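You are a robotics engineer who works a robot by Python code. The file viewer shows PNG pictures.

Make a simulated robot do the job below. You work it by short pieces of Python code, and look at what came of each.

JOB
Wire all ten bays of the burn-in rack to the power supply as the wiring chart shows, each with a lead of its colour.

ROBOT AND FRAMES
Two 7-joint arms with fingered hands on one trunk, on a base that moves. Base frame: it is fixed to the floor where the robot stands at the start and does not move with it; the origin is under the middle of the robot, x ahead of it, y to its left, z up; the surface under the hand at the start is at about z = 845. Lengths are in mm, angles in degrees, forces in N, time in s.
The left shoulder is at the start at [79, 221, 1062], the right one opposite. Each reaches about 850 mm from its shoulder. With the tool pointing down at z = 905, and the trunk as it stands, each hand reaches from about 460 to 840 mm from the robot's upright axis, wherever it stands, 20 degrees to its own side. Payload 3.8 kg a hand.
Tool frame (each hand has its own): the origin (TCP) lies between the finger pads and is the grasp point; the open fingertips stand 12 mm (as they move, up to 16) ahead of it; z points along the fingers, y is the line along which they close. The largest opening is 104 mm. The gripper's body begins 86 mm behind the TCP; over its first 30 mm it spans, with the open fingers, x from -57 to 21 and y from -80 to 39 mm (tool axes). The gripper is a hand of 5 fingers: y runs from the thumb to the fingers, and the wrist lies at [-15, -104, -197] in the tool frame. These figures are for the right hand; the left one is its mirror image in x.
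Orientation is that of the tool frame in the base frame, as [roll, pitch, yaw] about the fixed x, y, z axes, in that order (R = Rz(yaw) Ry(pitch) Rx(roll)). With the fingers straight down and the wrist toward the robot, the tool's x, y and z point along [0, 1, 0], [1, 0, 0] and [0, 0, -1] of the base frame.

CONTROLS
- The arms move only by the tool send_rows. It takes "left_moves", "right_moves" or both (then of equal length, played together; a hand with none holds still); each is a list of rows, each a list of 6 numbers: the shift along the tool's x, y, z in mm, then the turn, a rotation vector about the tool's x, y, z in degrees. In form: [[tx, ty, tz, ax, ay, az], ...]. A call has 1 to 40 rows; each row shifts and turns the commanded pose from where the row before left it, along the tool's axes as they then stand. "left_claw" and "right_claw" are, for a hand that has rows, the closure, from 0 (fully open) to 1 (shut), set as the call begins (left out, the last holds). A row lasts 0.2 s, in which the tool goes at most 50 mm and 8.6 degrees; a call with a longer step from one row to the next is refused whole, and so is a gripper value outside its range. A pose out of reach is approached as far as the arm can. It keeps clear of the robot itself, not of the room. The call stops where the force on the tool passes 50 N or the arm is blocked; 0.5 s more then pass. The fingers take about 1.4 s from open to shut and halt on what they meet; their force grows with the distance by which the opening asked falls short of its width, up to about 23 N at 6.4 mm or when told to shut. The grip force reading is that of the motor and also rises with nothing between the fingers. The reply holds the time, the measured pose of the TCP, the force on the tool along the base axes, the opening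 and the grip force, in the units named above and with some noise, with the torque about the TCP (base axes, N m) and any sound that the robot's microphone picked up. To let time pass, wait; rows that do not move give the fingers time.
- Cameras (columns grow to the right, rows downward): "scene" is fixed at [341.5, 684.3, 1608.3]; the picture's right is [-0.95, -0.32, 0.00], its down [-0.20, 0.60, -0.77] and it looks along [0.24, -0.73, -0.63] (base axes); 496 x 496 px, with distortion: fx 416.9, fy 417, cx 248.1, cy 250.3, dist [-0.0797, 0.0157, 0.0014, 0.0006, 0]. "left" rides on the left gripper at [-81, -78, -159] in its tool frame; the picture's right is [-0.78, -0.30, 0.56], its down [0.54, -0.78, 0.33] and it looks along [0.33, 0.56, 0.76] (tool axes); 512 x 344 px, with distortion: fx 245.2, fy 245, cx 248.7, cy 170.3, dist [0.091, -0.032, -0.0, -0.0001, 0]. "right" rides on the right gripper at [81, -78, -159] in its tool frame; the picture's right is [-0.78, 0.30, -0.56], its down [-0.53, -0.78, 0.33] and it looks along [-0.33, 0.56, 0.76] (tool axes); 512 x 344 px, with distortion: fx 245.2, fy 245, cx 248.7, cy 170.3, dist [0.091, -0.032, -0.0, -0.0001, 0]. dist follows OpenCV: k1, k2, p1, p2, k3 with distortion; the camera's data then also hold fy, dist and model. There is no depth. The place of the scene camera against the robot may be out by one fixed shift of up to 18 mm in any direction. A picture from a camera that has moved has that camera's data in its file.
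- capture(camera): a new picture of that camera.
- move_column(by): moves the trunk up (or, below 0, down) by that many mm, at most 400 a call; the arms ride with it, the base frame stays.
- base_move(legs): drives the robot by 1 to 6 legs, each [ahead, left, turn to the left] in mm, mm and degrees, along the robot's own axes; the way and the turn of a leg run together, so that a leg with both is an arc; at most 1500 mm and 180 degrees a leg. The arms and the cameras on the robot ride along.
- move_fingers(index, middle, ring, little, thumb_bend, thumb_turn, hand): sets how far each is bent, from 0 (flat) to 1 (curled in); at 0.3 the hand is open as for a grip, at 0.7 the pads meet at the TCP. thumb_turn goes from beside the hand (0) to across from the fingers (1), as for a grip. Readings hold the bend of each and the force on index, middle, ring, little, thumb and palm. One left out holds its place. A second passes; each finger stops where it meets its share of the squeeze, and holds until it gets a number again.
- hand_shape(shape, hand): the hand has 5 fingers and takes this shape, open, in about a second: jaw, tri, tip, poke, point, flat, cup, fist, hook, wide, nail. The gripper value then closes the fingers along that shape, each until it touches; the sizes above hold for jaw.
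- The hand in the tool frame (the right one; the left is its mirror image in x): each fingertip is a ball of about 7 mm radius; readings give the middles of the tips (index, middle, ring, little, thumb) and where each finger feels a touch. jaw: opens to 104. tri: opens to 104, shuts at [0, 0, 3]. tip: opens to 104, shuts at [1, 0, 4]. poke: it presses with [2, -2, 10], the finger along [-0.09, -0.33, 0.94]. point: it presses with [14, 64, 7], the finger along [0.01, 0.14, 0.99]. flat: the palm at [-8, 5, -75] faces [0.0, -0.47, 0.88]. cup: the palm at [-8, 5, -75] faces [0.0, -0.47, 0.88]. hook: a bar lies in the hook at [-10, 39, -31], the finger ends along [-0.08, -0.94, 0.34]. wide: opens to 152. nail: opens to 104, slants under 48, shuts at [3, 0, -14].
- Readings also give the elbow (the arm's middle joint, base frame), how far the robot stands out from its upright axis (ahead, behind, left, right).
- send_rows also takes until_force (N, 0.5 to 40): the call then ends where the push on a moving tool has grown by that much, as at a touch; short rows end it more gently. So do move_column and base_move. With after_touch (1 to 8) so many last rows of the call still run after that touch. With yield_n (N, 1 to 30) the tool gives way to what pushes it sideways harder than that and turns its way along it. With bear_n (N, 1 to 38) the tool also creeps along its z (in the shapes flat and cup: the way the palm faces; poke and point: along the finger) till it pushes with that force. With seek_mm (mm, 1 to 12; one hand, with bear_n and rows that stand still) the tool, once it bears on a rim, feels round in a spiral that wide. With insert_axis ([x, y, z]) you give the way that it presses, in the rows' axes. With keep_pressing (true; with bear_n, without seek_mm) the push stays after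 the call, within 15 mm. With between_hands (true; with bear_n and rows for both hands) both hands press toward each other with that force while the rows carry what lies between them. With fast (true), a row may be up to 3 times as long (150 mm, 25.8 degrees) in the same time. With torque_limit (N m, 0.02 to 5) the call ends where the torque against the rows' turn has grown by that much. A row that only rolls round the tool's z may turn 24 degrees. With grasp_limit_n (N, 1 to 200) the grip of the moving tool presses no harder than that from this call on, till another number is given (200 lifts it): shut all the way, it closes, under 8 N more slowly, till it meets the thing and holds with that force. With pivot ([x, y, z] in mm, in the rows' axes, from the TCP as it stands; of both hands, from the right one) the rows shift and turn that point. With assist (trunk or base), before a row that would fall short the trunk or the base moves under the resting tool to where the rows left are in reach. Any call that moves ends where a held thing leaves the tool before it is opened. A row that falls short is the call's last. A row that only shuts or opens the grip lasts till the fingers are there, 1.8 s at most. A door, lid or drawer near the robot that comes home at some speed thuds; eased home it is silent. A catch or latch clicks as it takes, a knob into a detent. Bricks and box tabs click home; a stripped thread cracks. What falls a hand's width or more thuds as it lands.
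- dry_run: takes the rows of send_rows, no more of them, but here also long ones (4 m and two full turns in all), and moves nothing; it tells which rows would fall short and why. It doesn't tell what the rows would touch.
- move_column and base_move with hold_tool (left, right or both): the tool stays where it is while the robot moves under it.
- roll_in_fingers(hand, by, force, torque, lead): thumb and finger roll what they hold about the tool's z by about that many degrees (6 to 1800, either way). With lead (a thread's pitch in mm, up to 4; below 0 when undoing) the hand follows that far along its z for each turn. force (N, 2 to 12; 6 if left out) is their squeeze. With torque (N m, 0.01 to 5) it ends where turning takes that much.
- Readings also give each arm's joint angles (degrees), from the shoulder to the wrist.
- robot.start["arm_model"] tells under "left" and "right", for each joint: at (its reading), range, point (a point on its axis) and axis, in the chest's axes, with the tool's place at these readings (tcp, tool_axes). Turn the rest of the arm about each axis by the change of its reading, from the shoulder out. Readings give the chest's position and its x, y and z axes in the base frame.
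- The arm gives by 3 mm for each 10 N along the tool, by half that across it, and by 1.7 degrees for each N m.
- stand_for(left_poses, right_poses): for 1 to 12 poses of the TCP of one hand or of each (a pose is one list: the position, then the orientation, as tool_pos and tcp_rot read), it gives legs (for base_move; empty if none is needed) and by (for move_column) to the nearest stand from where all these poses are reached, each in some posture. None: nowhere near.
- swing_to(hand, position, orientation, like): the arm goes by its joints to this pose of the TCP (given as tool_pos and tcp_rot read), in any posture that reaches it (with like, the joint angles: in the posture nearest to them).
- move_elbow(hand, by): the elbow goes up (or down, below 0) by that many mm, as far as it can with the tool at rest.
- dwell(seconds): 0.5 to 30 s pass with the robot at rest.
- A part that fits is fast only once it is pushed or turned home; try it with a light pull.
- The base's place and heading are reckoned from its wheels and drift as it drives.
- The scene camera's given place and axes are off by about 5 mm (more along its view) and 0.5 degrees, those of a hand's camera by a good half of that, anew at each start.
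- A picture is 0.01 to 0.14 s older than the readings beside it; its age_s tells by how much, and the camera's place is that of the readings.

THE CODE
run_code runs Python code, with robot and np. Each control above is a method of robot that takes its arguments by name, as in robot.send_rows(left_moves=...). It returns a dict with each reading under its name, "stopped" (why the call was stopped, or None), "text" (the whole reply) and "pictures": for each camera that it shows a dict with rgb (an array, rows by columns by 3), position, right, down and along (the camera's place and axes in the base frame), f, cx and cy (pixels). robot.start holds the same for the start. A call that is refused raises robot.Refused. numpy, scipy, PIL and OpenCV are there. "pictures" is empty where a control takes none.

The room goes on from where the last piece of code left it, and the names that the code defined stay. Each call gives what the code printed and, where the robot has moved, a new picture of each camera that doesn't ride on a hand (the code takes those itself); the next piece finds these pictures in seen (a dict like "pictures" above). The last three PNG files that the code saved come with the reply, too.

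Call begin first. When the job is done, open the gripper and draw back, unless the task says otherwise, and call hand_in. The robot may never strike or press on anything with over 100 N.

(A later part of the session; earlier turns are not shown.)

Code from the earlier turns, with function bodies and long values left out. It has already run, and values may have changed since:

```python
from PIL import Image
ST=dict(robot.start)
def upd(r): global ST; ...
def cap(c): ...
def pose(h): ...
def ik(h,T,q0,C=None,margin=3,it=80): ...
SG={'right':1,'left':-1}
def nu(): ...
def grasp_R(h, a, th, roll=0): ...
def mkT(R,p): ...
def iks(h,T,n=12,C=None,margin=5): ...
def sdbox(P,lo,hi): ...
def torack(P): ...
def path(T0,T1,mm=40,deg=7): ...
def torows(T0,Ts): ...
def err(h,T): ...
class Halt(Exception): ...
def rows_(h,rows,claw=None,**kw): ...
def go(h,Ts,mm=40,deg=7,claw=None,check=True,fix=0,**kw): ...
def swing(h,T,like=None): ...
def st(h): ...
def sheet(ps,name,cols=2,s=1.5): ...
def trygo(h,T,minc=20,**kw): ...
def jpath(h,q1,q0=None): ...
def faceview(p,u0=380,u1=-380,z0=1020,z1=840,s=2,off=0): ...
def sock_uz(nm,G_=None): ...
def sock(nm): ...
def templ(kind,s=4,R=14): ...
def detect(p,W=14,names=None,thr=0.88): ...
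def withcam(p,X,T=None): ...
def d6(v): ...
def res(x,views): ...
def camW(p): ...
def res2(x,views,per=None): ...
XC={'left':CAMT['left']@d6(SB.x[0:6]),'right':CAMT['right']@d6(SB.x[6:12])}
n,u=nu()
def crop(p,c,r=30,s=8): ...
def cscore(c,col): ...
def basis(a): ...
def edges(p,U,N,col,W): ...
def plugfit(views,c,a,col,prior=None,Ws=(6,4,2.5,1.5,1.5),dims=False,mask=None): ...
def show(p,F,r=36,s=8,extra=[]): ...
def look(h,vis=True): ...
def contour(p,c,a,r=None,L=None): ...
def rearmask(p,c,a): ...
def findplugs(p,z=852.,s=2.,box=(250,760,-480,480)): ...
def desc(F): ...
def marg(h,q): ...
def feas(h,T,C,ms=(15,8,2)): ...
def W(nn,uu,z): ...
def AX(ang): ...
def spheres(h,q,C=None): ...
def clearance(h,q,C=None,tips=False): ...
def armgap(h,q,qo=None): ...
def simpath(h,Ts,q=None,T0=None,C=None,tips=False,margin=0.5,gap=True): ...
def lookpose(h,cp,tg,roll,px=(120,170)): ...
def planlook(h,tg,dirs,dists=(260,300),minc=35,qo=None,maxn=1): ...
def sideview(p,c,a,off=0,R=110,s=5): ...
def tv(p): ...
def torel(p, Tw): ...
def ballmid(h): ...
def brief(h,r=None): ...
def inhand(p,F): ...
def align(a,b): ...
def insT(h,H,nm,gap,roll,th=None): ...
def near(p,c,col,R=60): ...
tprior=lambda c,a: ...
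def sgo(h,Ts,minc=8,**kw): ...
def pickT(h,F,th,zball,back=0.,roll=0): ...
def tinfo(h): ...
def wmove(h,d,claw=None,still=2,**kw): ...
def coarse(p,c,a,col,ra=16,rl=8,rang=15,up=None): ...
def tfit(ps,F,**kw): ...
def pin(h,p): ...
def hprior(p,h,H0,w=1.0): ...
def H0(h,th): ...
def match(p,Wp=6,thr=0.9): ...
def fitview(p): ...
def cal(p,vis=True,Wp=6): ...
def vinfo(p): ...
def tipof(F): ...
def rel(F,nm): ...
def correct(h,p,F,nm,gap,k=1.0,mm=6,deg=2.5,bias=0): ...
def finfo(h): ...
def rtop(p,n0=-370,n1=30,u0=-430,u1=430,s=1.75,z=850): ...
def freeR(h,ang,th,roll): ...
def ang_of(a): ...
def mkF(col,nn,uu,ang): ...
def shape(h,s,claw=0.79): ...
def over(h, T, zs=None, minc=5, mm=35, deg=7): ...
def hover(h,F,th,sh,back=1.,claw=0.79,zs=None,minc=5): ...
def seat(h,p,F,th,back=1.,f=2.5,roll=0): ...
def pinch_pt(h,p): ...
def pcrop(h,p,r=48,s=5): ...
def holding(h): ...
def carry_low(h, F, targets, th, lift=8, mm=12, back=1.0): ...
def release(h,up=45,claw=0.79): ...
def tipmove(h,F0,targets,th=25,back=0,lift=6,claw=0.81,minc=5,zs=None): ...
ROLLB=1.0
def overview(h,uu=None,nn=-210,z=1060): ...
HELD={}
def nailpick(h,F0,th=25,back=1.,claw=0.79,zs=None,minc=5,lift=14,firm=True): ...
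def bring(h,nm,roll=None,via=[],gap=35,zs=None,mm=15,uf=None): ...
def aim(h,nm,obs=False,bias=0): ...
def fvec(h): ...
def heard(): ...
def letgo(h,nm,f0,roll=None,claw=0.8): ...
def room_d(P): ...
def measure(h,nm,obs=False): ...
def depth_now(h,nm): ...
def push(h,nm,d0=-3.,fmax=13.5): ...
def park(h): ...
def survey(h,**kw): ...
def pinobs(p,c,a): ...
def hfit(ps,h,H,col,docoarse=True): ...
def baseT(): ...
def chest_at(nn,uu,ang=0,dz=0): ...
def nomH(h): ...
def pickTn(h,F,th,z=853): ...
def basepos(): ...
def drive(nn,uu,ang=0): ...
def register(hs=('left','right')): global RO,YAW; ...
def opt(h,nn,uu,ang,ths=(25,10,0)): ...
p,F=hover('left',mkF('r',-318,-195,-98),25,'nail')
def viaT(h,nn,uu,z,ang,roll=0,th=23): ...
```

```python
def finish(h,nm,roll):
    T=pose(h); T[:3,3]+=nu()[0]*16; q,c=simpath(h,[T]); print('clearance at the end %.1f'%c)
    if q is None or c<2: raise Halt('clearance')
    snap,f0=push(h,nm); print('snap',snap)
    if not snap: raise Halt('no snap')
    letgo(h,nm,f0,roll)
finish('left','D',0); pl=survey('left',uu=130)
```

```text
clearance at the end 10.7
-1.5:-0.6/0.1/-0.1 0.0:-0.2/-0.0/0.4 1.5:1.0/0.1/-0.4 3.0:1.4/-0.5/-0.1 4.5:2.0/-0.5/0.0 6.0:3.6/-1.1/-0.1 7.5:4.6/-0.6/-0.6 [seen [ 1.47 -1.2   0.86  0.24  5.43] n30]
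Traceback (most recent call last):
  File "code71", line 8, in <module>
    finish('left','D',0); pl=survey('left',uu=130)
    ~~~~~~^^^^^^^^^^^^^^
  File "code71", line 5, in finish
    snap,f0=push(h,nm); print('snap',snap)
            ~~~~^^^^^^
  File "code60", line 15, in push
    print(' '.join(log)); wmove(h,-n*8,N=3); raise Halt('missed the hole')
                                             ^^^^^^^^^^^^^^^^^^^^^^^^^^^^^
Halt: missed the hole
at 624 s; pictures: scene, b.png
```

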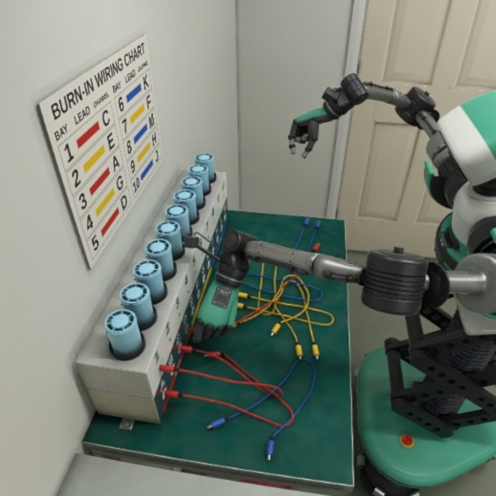

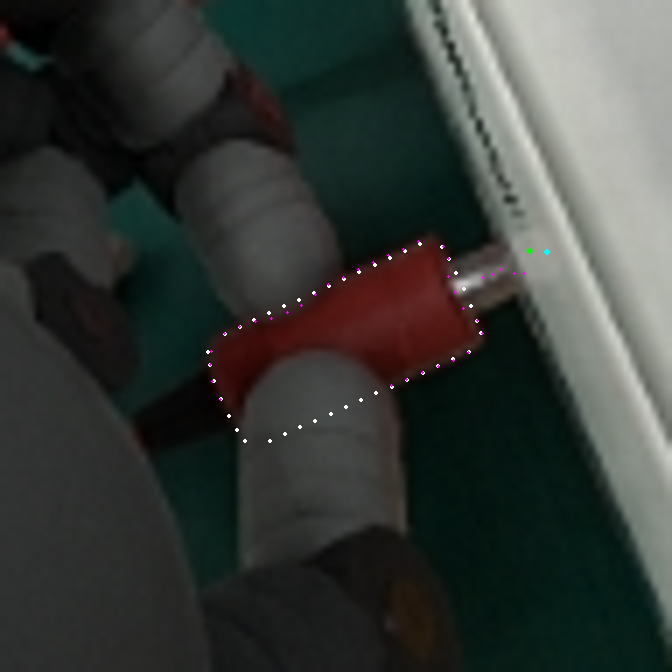

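```python
LASTDX={}
_cal0=cal
def look(h,vis=True):
    upd(robot.dwell(seconds=0.5)); p=cap(h); p['T']=pose(h); q=cal(p,vis)
    if 'dx' in q and len(q['det'])>=4: LASTDX[h]=q['dx']
    return q
def depth_now(h,nm):
    p=look(h,False); p['Tv']=p['T']@d6(LASTDX.get(h,np.zeros(6))); p=withcam(p,XC[h],p['Tv']); H=HELD[h]; F=hfit([p],h,H,H['col']); return rel(F,nm),F,p
def push(h,nm,d0=-3.,fmax=13.5):
    n,u=nu(); rows_(h,[[0]*6]*3); f0=fvec(h); d=d0; snap=False; log=[]; lat=np.zeros(3); checked=False
    while d<26:
        s=1.5; wmove(h,n*s+lat,still=3); d+=s; f=fvec(h)-f0; hd=heard(); snap|=any('snap' in x or 'click' in x for x in hd)
        log.append('%.1f:%.1f%s'%(d,-f[0],''.join(hd))+('(%.1f,%.1f)'%(f[1],f[2]) if np.hypot(f[1],f[2])>1.6 else ''))
        if ST['stopped'] or not holding(h): print(' '.join(log)); raise Halt('stop/lost '+str(ST['stopped']))
        lat=0.25*(u*np.sign(f[1])*max(abs(f[1])-0.6,0)+np.array([0,0,np.sign(f[2])*max(abs(f[2])-0.6,0)]))
        if not checked and -f[0]>4.2 and not snap:
            checked=True; r,F,p=depth_now(h,nm); log.append('[seen %s n%d]'%(r,F['n'][0]))
            snap|=any('snap' in x for x in heard())
            if r[0]<1.2 or (r[0]<2.2 and d<4.6):
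                show(p,F,48,7,[sock(nm)]).save('b.png'); print(' '.join(log)); wmove(h,-n*8,N=3); raise Halt('missed the hole')
        if (snap and -f[0]>fmax-1.5) or -f[0]>fmax+3: break
    print(' '.join(log)); return snap,f0
wmove('left',-n*14,N=3); aim('left','D')
finish('left','D',0); pl=survey('left',uu=130)
```

```text
meas D [-15.67   0.88  -2.01   1.63   0.43] [33] lm 11 [-1.07  0.19  0.77  0.03  0.18  0.12] H [-5.49 -2.95 -9.13] [-0.94  0.02  0.34]
meas D [-14.23  -0.1   -0.2   -0.47   0.42] [32] lm 11 [-1.06  2.4   1.24  0.17  0.12  0.06] H [-5.33 -2.77 -8.83] [-0.94  0.02  0.33]
clearance at the end 12.1
-1.5:0.2 0.0:0.1 1.5:0.2 3.0:1.9 4.5:1.6(1.7,0.3) 6.0:2.7 7.5:4.2 9.0:6.7 [seen [3.73 1.58 0.83 1.69 3.56] n30] 10.5:8.3 12.0:10.6 13.5:8.7 15.0:8.9snap 16.5:12.1
snap True
relax/pull -7.7 -2.0 -2.6 -0.1 0.9 3.1
seated D [9.68 0.34 1.33 2.45 3.88] [34] 13
r n=-66.0 u=169.0 z=852.0 ang=16.8 el=0.0
y n=-96.3 u=-18.9 z=852.0 ang=-7.0 el=0.0
y n=-91.8 u=16.5 z=852.0 ang=-6.2 el=0.0
y n=-163.7 u=27.3 z=852.0 ang=-3.5 el=0.0
y n=-178.0 u=-15.6 z=852.0 ang=63.1 el=0.0
y n=-192.4 u=76.4 z=852.0 ang=69.4 el=0.0
y n=-249.3 u=131.1 z=852.0 ang=102.8 el=0.0
y n=-285.3 u=125.0 z=852.0 ang=101.0 el=0.0
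b n=-71.5 u=-102.2 z=852.0 ang=-5.6 el=0.0
b n=-68.1 u=-66.0 z=852.0 ang=-4.9 el=0.0
at 658 s; pictures: scene, c.png, b.png
```

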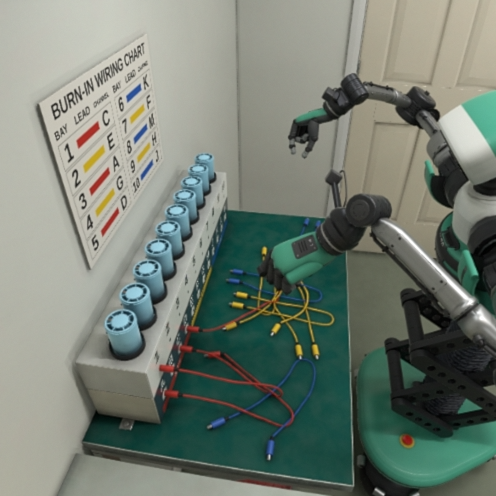

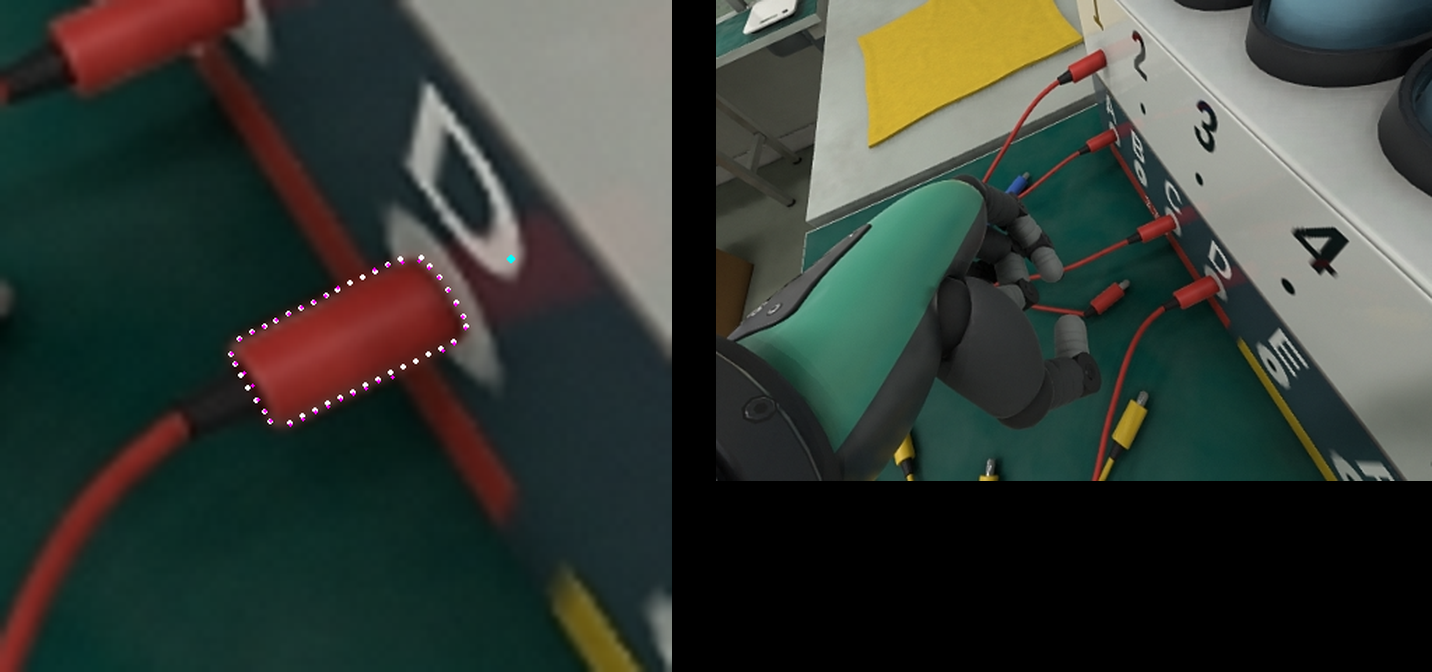

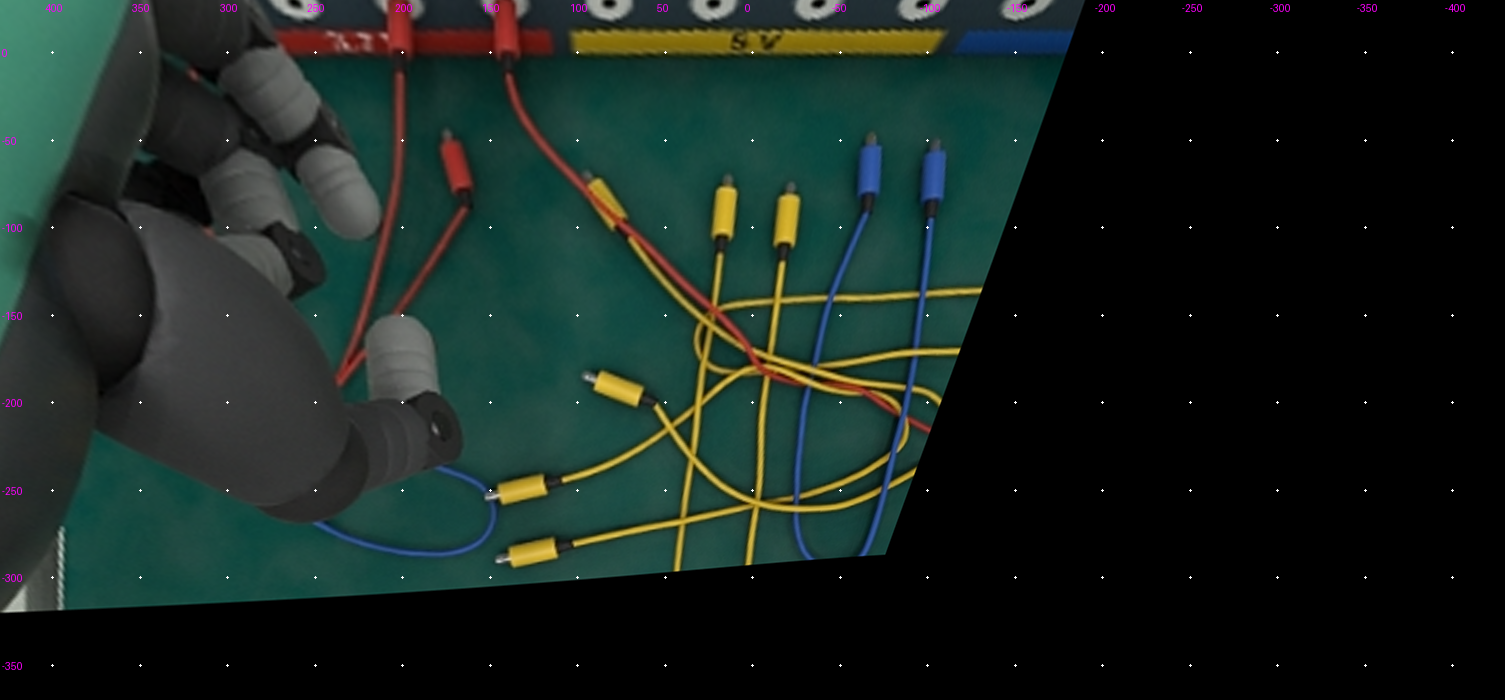

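```python
def seat(h,p,F,th,back=1.,f=2.5,roll=0,side=0,uf=4.):
    zb=860. if ST[h+'_shape']=='tip' else 858.5
    T=torel(p,pickT(h,F,th,zb,back,roll)); T1=T.copy(); T1[2,3]+=10; L=[T1,T]
    if side: T0=T1.copy(); T0[:3,3]+=np.cross([0,0,1],F['a'])*side; L=[T0]+L
    go(h,L,mm=8,deg=4,until_force=uf)
    if ST['stopped']: raise Halt('early touch '+str(torack(pose(h)[:3,3])))
    r=wmove(h,[0,0,-11],N=11,still=0,until_force=f)
    for i in range(4):
        rows_(h,[[0]*6]*3); ff=ST[h+'_finger forces']
        if ST[h+'_mean force'][2]>f+1.5 or (ST[h+'_mean force'][2]>f-0.6 and min(ff[0],ff[4])>0.25): break
        wmove(h,[0,0,-0.6],still=0)
    tinfo(h)
def tinfo(h):
    T=pose(h); f=np.array(ST[h+'_fingertips'])[[0,4]]; print('  tipz',np.round((f@T[:3,:3].T+T[:3,3])[:,2],1),'Fz',ST[h+'_mean force'][2],'ff',ST[h+'_finger forces'][:5],'w',ST[h+'_width'])
def tipmove(h,F0,targets,th=25,back=0,lift=6,claw=0.81,minc=5,zs=None,side=0,nmin=24):
    p,F=hover(h,F0,th,'tip',back,claw,zs=zs,minc=minc); i0=show(p,F,48,5)
    if F['n'][0]<nmin: sheet([i0,p],'a.png',3,1); raise Halt('poor fit')
    seat(h,p,F,th,back=back,f=2.0,roll=ROLLB*SG[h],side=side); p0=look(h,False)
    rows_(h,[[0]*6]*3,claw=1.0,grasp_limit_n=6); tinfo(h); p1=look(h,False)
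    if not holding(h): sheet([i0,pcrop(h,p0),pcrop(h,p1)],'a.png',3,1); raise Halt('no hold')
    carry_low(h,F,targets,th,lift=lift); p2=look(h,False); release(h,claw=claw)
    sheet([i0,pcrop(h,p0),pcrop(h,p2)],'a.png',3,0.8)
tipmove('left',mkF('r',-66,169,16),[(-84,146,5)],th=30,side=-12)
p,F=hover('left',mkF('r',-84,146,5),25,'nail'); sheet([p,show(p,F,48,5)],'b.png',2,1.2)
```

```text
hover r n=-67.4 u=168.2 z=852.3 ang=15.7 el=0.1 [39] sc 62 8 [-1.79  0.73  0.01  0.06  0.12  0.1 ]
  tipz [853.7 854.3] Fz 2.02 ff [1.1, 0.1, 0.0, 0.0, 0.7] w 24.3
  tipz [852.8 854.4] Fz 3.53 ff [8.0, 0.0, 0.0, 0.1, 6.2] w 2.4
held at end True [3.8, 0.1, 0.1, 0.0, 3.7, 0.1]
hover r n=-83.3 u=142.4 z=852.1 ang=1.0 el=0.3 [35] sc 56 9 [-0.14  0.21  0.24 -0.06  0.16  0.09]
at 688 s; pictures: scene, a.png, b.png
```

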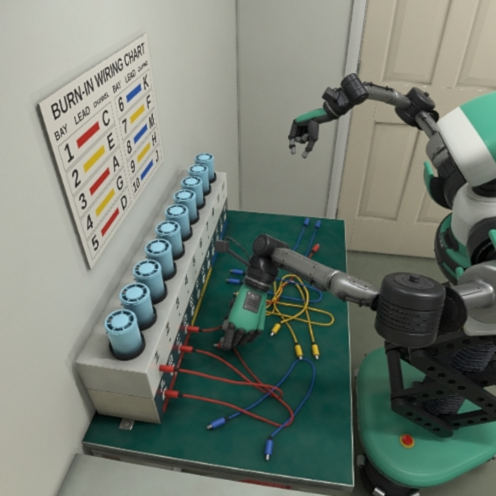

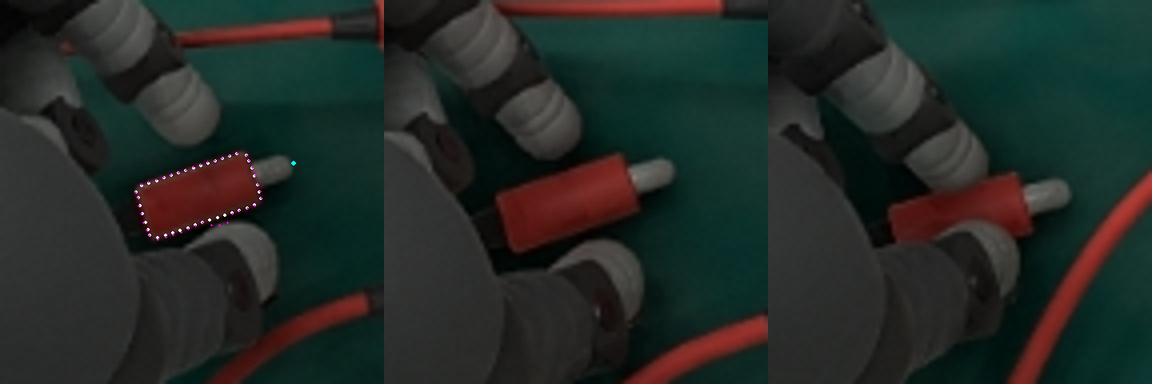

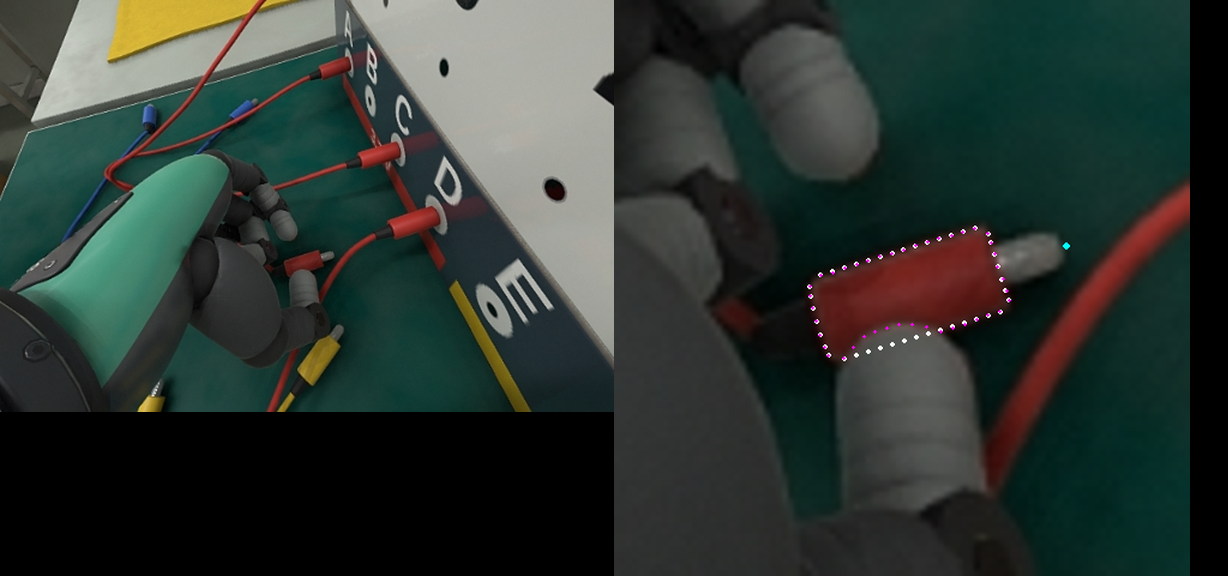

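```python
nailpick('left',F,back=2,claw=0.81)
bring('left','3',roll=-10,via=[viaT('left',-90,150,965,0)],zs=930,uf=3.5)
aim('left','3')
```

```text
hover r n=-83.4 u=142.3 z=852.2 ang=1.8 el=0.0 [38] sc 62 9 [-1.36  0.1   0.39  0.07  0.19  0.1 ]
  tipz [853.6 854.7] Fz 2.59 ff [2.3, 0.1, 0.1, 0.0, 0.4] w 19.7
  tipz [852.2 853.6] Fz 3.0 ff [4.0, 0.1, 0.0, 0.0, 3.1] w 9.1
  tipz [864.2 865.3] Fz -0.16 ff [9.4, 0.0, 0.0, 0.0, 9.4] w 4.7
in hand [ -3.75  -2.78 -12.27] th 23.3 yaw -4.0 [37]
plan clearance 17.139775333251563 [ 123.14   33.1  -110.68   64.46 -105.18   88.    -47.38]
meas 3 [-33.92   0.96  -1.15  -0.91  -0.49] [30] lm 14 [-3.3   1.08  0.3   0.03  0.01  0.16] H [ -3.46  -2.04 -11.43] [-0.91 -0.09  0.41]
meas 3 [-14.34  -0.26  -0.39  -0.12  -0.64] [24] lm 9 [-1.82  0.81  1.55 -0.04  0.12 -0.01] H [ -3.66  -2.2  -11.81] [-0.91 -0.09  0.41]
at 715 s; pictures: scene, a.png, b.png
```

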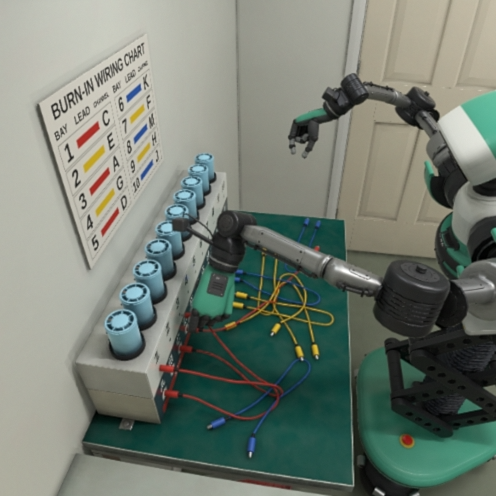

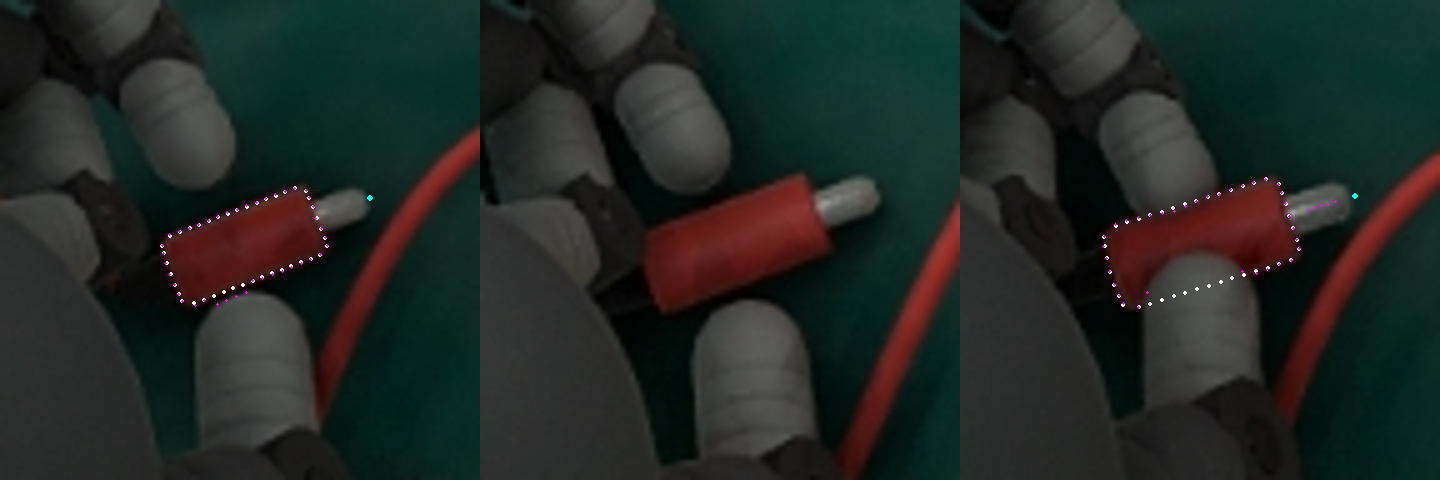

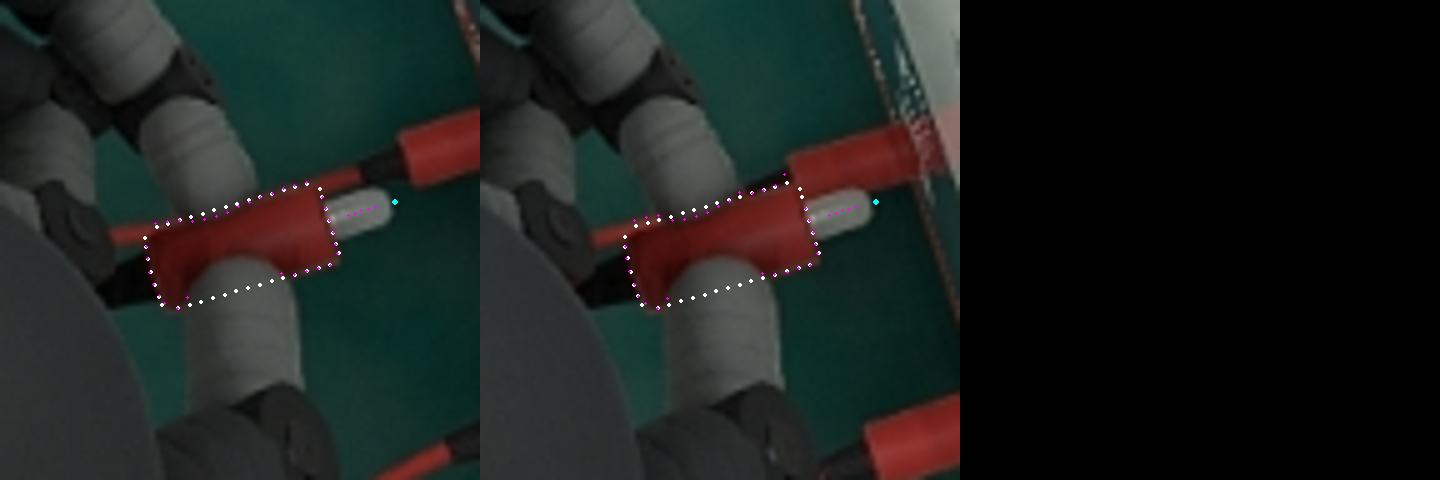

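```python
finish('left','3',-10); pl=survey('left',uu=90)
```

```text
clearance at the end 18.1
-1.5:-0.0 0.0:0.2 1.5:1.5 3.0:2.0 4.5:3.5(-1.7,-0.2) 6.0:4.6 [seen [ 5.58  0.43 -0.15 -1.23  0.98] n23] 7.5:6.4 9.0:8.1 10.5:9.5 12.0:8.9 13.5:8.1snap 15.0:10.8 16.5:14.2
snap True
relax/pull -10.4 -6.3 -3.1 -0.8 0.4 2.6
seated 3 [10.14  0.12  0.61  1.35  1.74] [24] 13
y n=-95.8 u=-18.5 z=852.0 ang=-9.2 el=0.0
y n=-91.8 u=16.4 z=852.0 ang=-6.1 el=0.0
y n=-86.4 u=84.5 z=852.0 ang=38.7 el=0.0
y n=-162.2 u=27.8 z=852.0 ang=169.1 el=0.0
y n=-192.2 u=76.9 z=852.0 ang=69.1 el=0.0
y n=-250.8 u=134.9 z=852.0 ang=111.2 el=0.0
y n=-285.1 u=125.5 z=852.0 ang=101.9 el=0.0
b n=-71.5 u=-102.3 z=852.0 ang=-4.4 el=0.0
b n=-68.0 u=-73.0 z=852.0 ang=-1.9 el=0.0
at 747 s; pictures: scene, c.png, b.png
```

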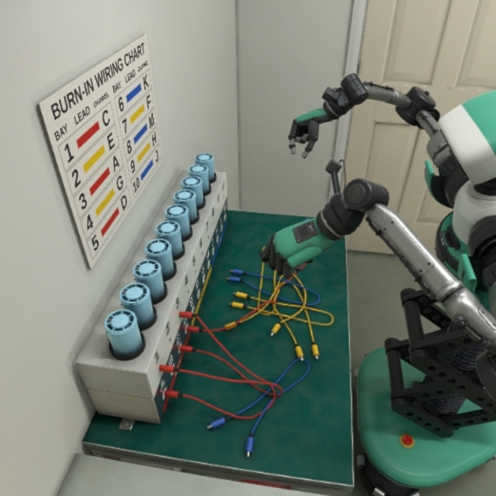

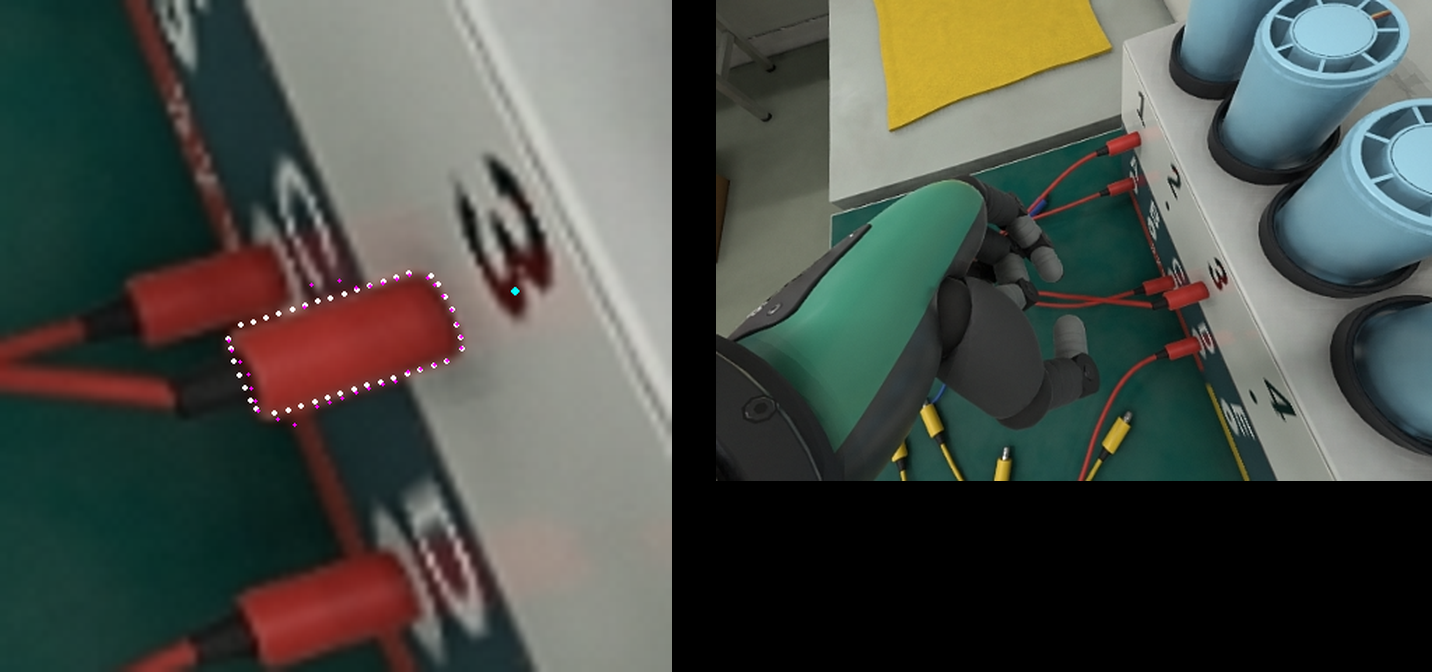

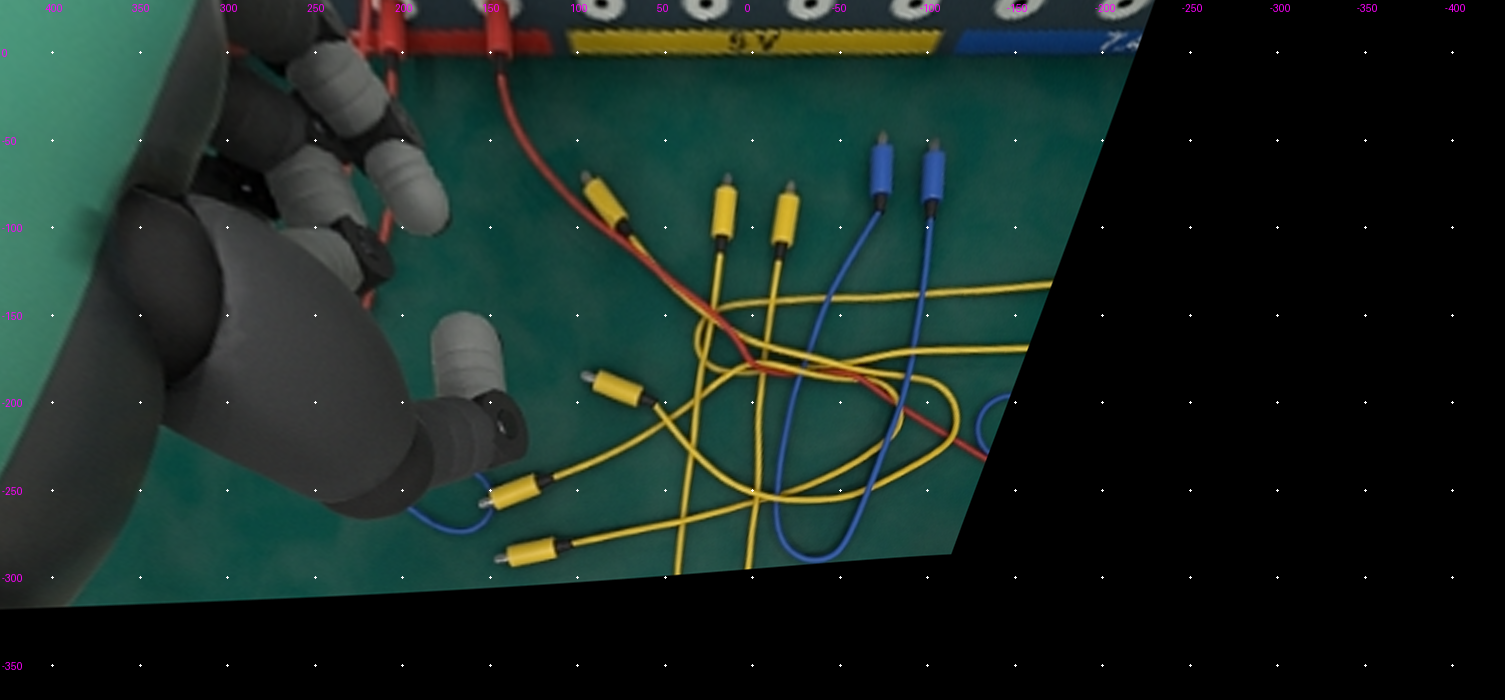

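```python
ims=[]
for nn,uu in [(-170,110),(-230,110),(-200,20)]:
    T=mkT(freeR('left',-75,15,0),W(nn+40,uu,885))
    q,c=simpath('left',[T])
    T[2,3]=900
    sgo('left',T); p=look('left'); ims.append(rtop(p,-340,-100,-170,130,s=2.5))
sheet(ims,'a.png',2,1)
```

```text
at 753 s; pictures: scene, a.png
```

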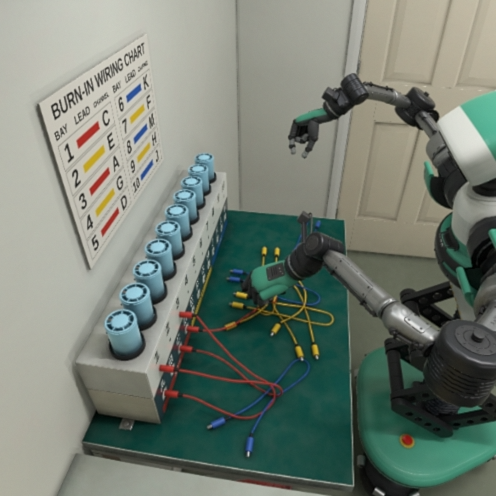

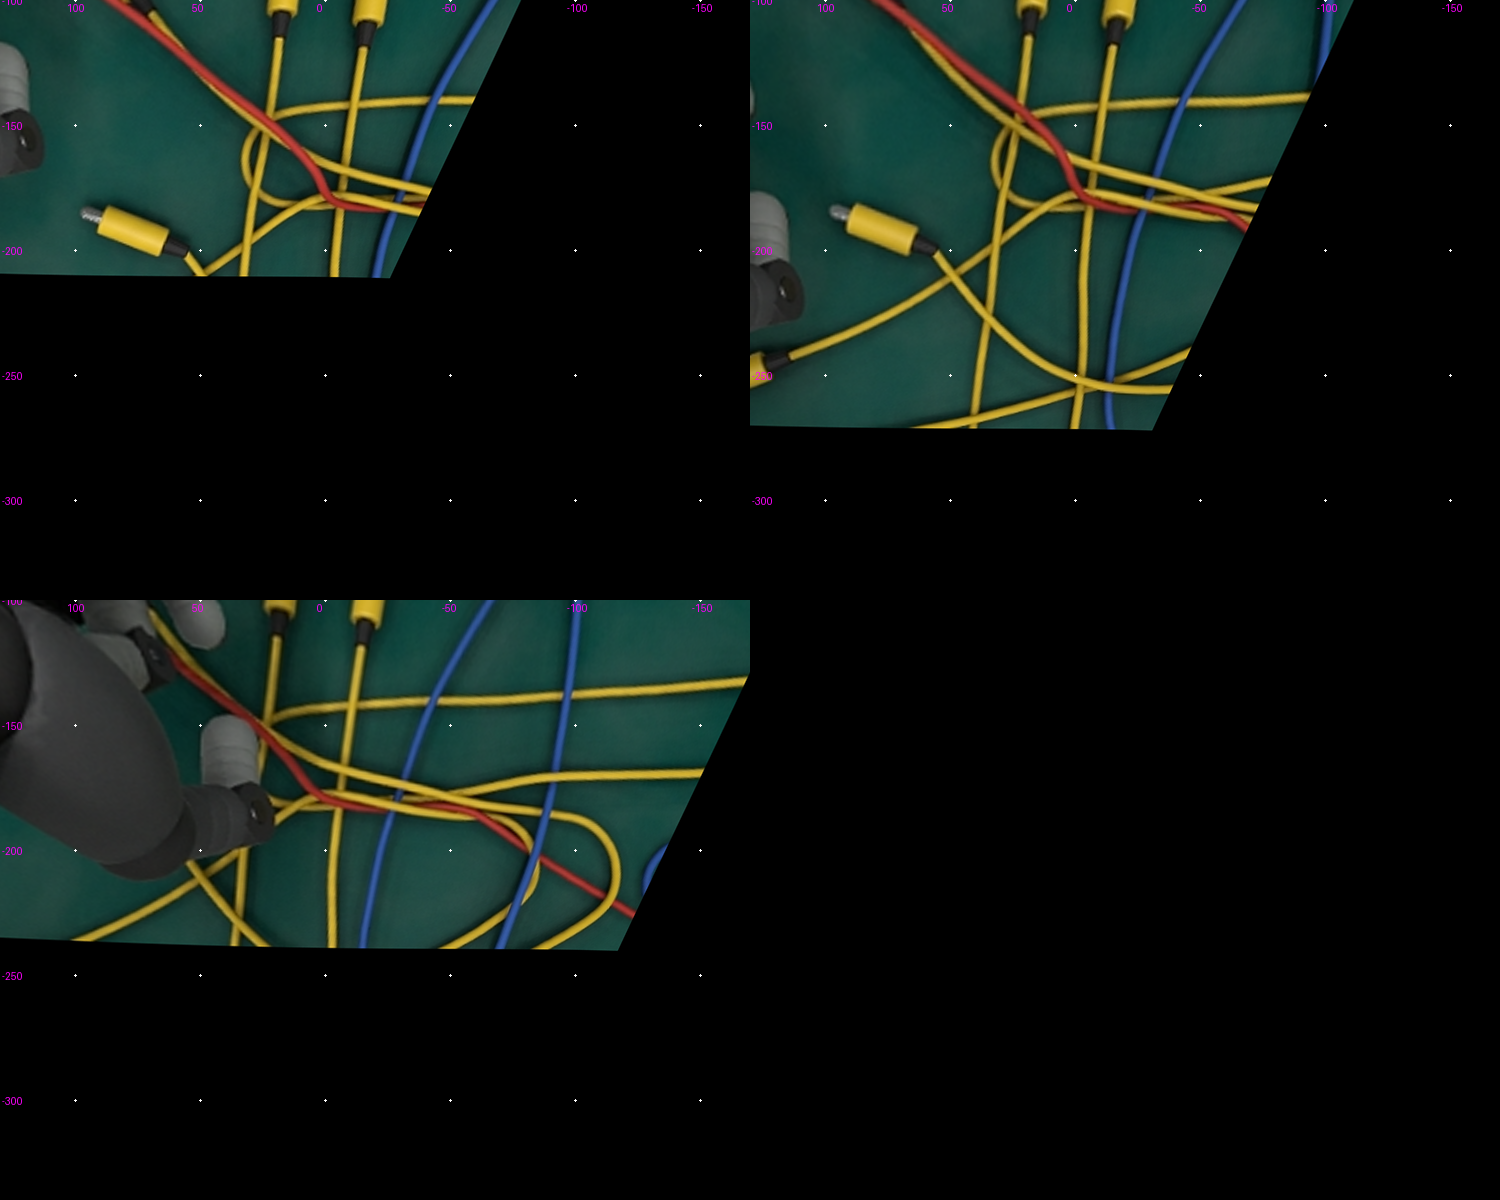

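```python
T=mkT(freeR('left',-95,15,0),W(-235,20,900)); sgo('left',T); p=look('left')
sheet([rtop(p,-340,-120,-200,60,s=3),Image.fromarray(p['rgb'][:,230:]).resize((564,688),Image.LANCZOS)],'a.png',2,0.95)
```

```text
at 755 s; pictures: scene, a.png
```

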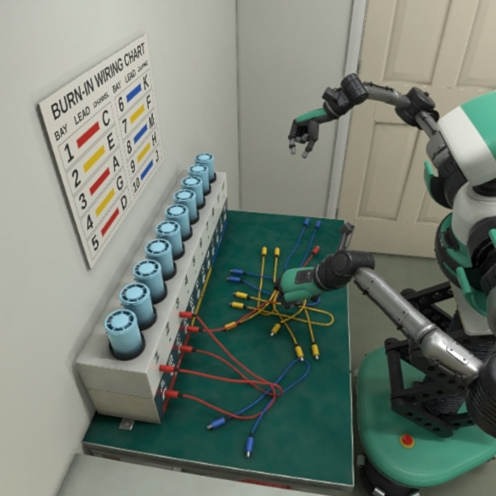

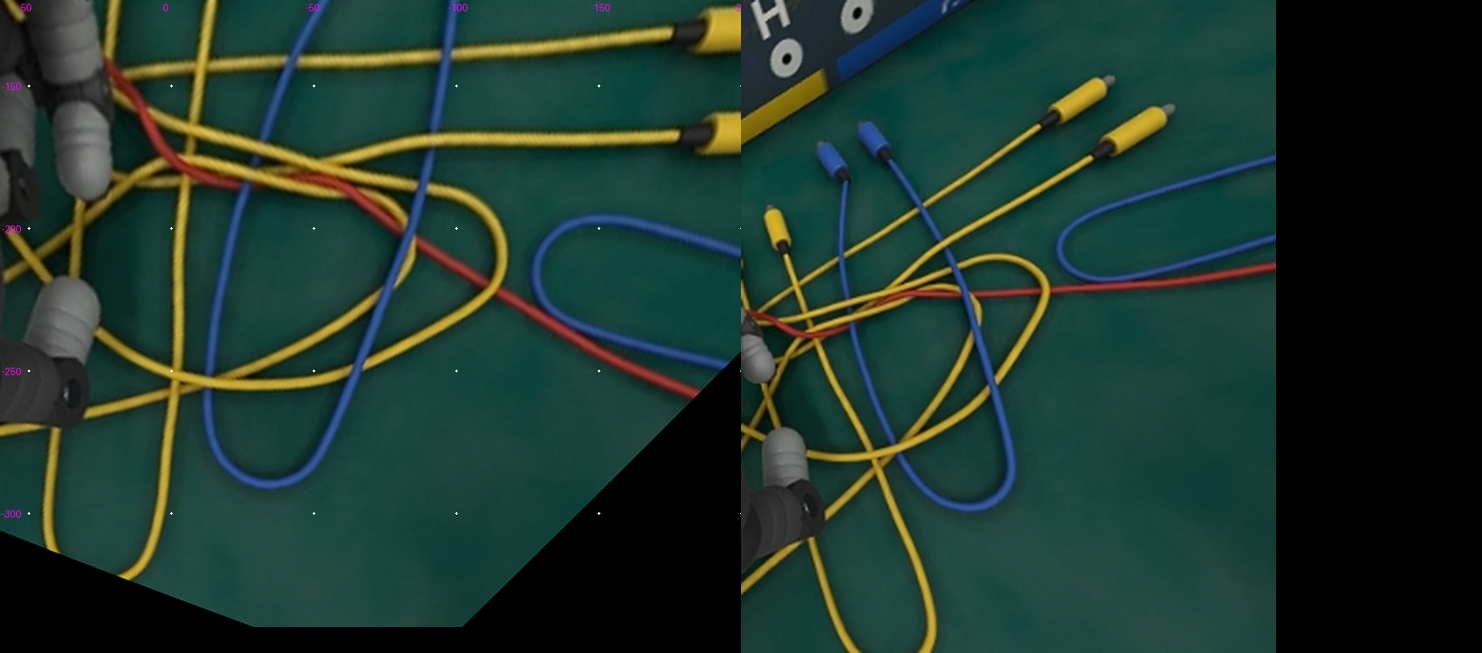

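```python
tipmove('left',mkF('y',-86.4,84.5,38),[(-57,70,12)],th=30,side=-10)
p,F=hover('left',mkF('y',-57,70,12),24,'nail'); sheet([p,show(p,F,48,5)],'b.png',2,1.2)
```

```text
hover y n=-87.4 u=83.2 z=852.1 ang=37.1 el=0.0 [42] sc 62 8 [-2.1   0.52  0.91  0.2  -0.05  0.02]
  tipz [854.9 856.2] Fz 3.01 ff [1.6, 0.0, 0.1, 0.0, 0.8] w 19.3
  tipz [854.9 855.7] Fz 3.02 ff [2.0, 0.0, 0.0, 0.0, 3.4] w 6.3
held at end True [3.8, 0.0, 0.1, 0.0, 3.8, 0.1]
hover y n=-56.8 u=68.7 z=852.1 ang=22.0 el=0.1 [35] sc 56 8 [-1.77 -0.3   0.46  0.02  0.21  0.09]
at 786 s; pictures: scene, a.png, b.png
```

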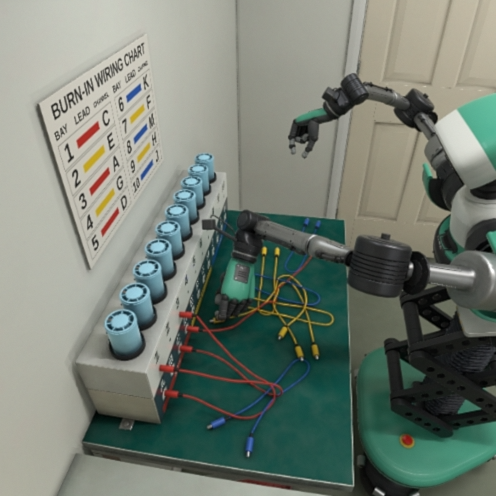

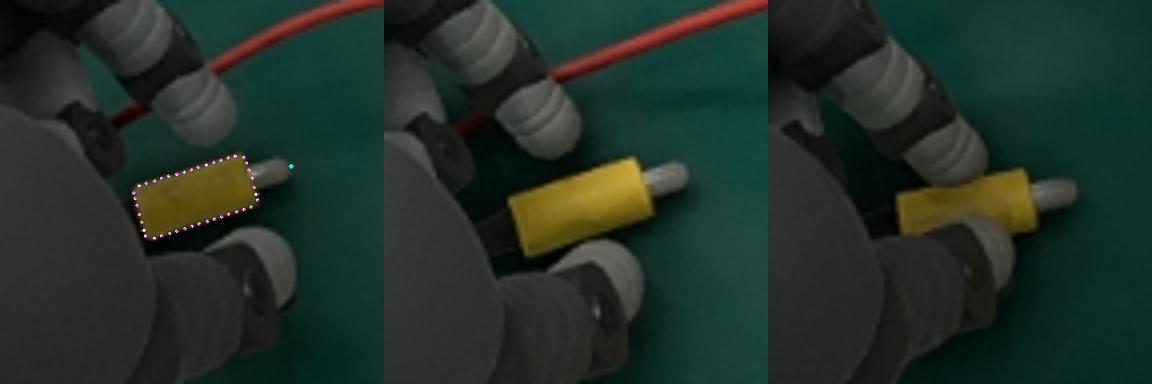

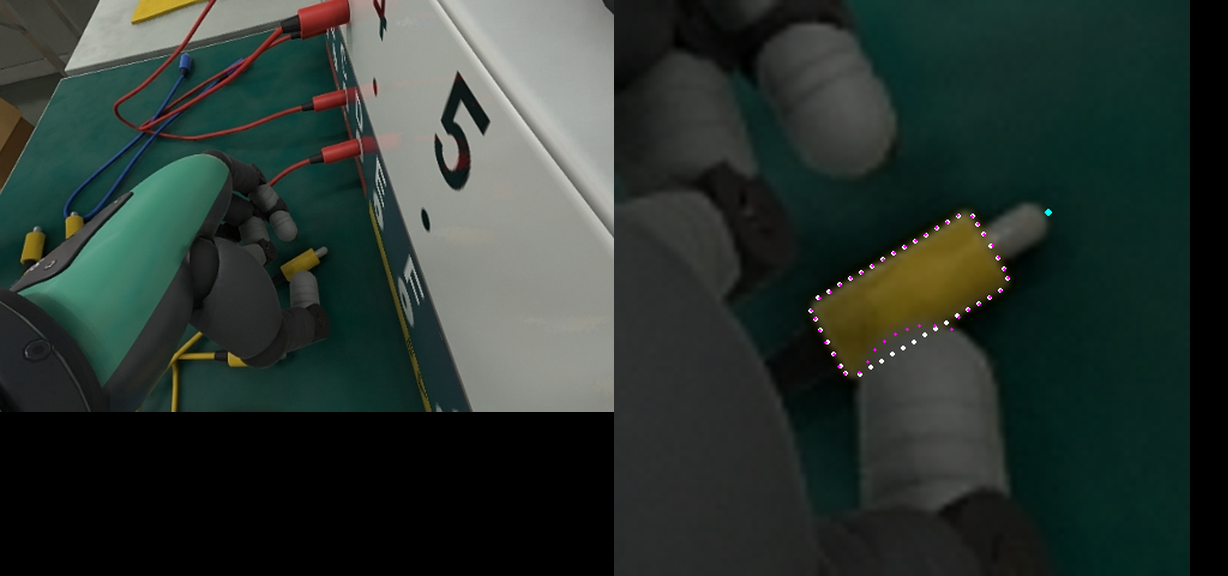

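```python
def nailpick(h,F0,th=25,back=1.,claw=0.79,zs=None,minc=5,lift=14,firm=True,ang=None,side=0,nmin=24):
    F1=dict(F0)
    if ang is not None: F1['a']=AX(ang)
    p,F=hover(h,F1,th,'nail',back,claw,zs=zs,minc=minc); i0=show(p,F,48,5)
    if F['n'][0]<nmin: sheet([i0,p],'a.png',3,1); raise Halt('poor fit')
    if ang is not None: F=dict(F); F['a']=AX(ang)
    q,c=simpath(h,[pickT(h,F,th,853,back)])
    if q is None or c<2: raise Halt('pick clearance %s'%c)
    seat(h,p,F,th,back=back,f=2.5,roll=0.4*SG[h],side=side); p0=look(h,False)
    ff=ST[h+'_finger forces']
    if max(ff[1:4])>0.8: print('other fingers touch',ff)
    rows_(h,[[0]*6]*3,claw=1.0,grasp_limit_n=6); tinfo(h)
    wmove(h,[0,0,lift],N=3,still=2)
    if not holding(h): tinfo(h); sheet([i0,pcrop(h,p0),pcrop(h,look(h,False))],'a.png',3,1); raise Halt('no hold')
    rows_(h,[[0]*6]*4,claw=1.0,grasp_limit_n=15)
    if firm: rows_(h,[[0]*6]*5,claw=1.0,grasp_limit_n=22)
    tinfo(h); p=look(h)
    if not holding(h): sheet([i0,pcrop(h,p0),pcrop(h,p)],'a.png',3,1); raise Halt('lost')
    Fh=hfit([p],h,H0(h,th-2),F['col']); H=inhand(p,Fh); H['col']=F['col']; HELD[h]=H
    print('in hand',H['c'],'th %.1f yaw %.1f'%(np.degrees(np.arctan2(H['a'][2],abs(H['a'][0]))),np.degrees(np.arcsin(H['a'][1]))),Fh['n'])
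    sheet([i0,pcrop(h,p0),show(p,Fh,48,5)],'a.png',3,0.8); return H
nailpick('left',F,th=25,back=2,ang=11)
bring('left','E',roll=0,uf=3.5); aim('left','E')
```

```text
hover y n=-56.6 u=68.4 z=852.2 ang=22.9 el=0.1 [42] sc 62 10 [-2.9  -1.14  0.63  0.11 -0.01 -0.02]
  tipz [853.1 853.8] Fz 3.03 ff [1.6, 0.0, 0.0, 0.0, 1.1] w 22.4
  tipz [852.7 854.5] Fz 2.49 ff [3.8, 0.0, 0.0, 0.0, 2.2] w 9.5
  tipz [865.9 866.8] Fz -0.17 ff [9.1, 0.0, 0.1, 0.1, 9.1] w 4.7
in hand [ -4.91  -2.4  -11.42] th 22.6 yaw -2.1 [37]
plan clearance 17.553836698014734 [ 120.54   18.91 -121.77   64.56 -105.18   86.67  -35.61]
meas E [-34.21   0.95  -0.32   0.92   0.23] [35] lm 9 [-2.6   0.69 -0.49 -0.04  0.23 -0.  ] H [ -4.57  -2.22 -10.91] [-0.93 -0.02  0.37]
meas E [-13.59   1.17   0.07   0.58   2.61] [36] lm 10 [-0.48  1.5   0.89  0.09 -0.05  0.09] H [ -4.26  -1.9  -10.21] [-0.94 -0.01  0.34]
meas E [-11.32  -1.19   3.14  -0.69   4.27] [34] lm 7 [-0.11  0.01 -0.28  0.3   0.05  0.01] H [ -4.67  -2.23 -10.65] [-0.96 -0.02  0.27]
at 814 s; pictures: scene, a.png, b.png
```

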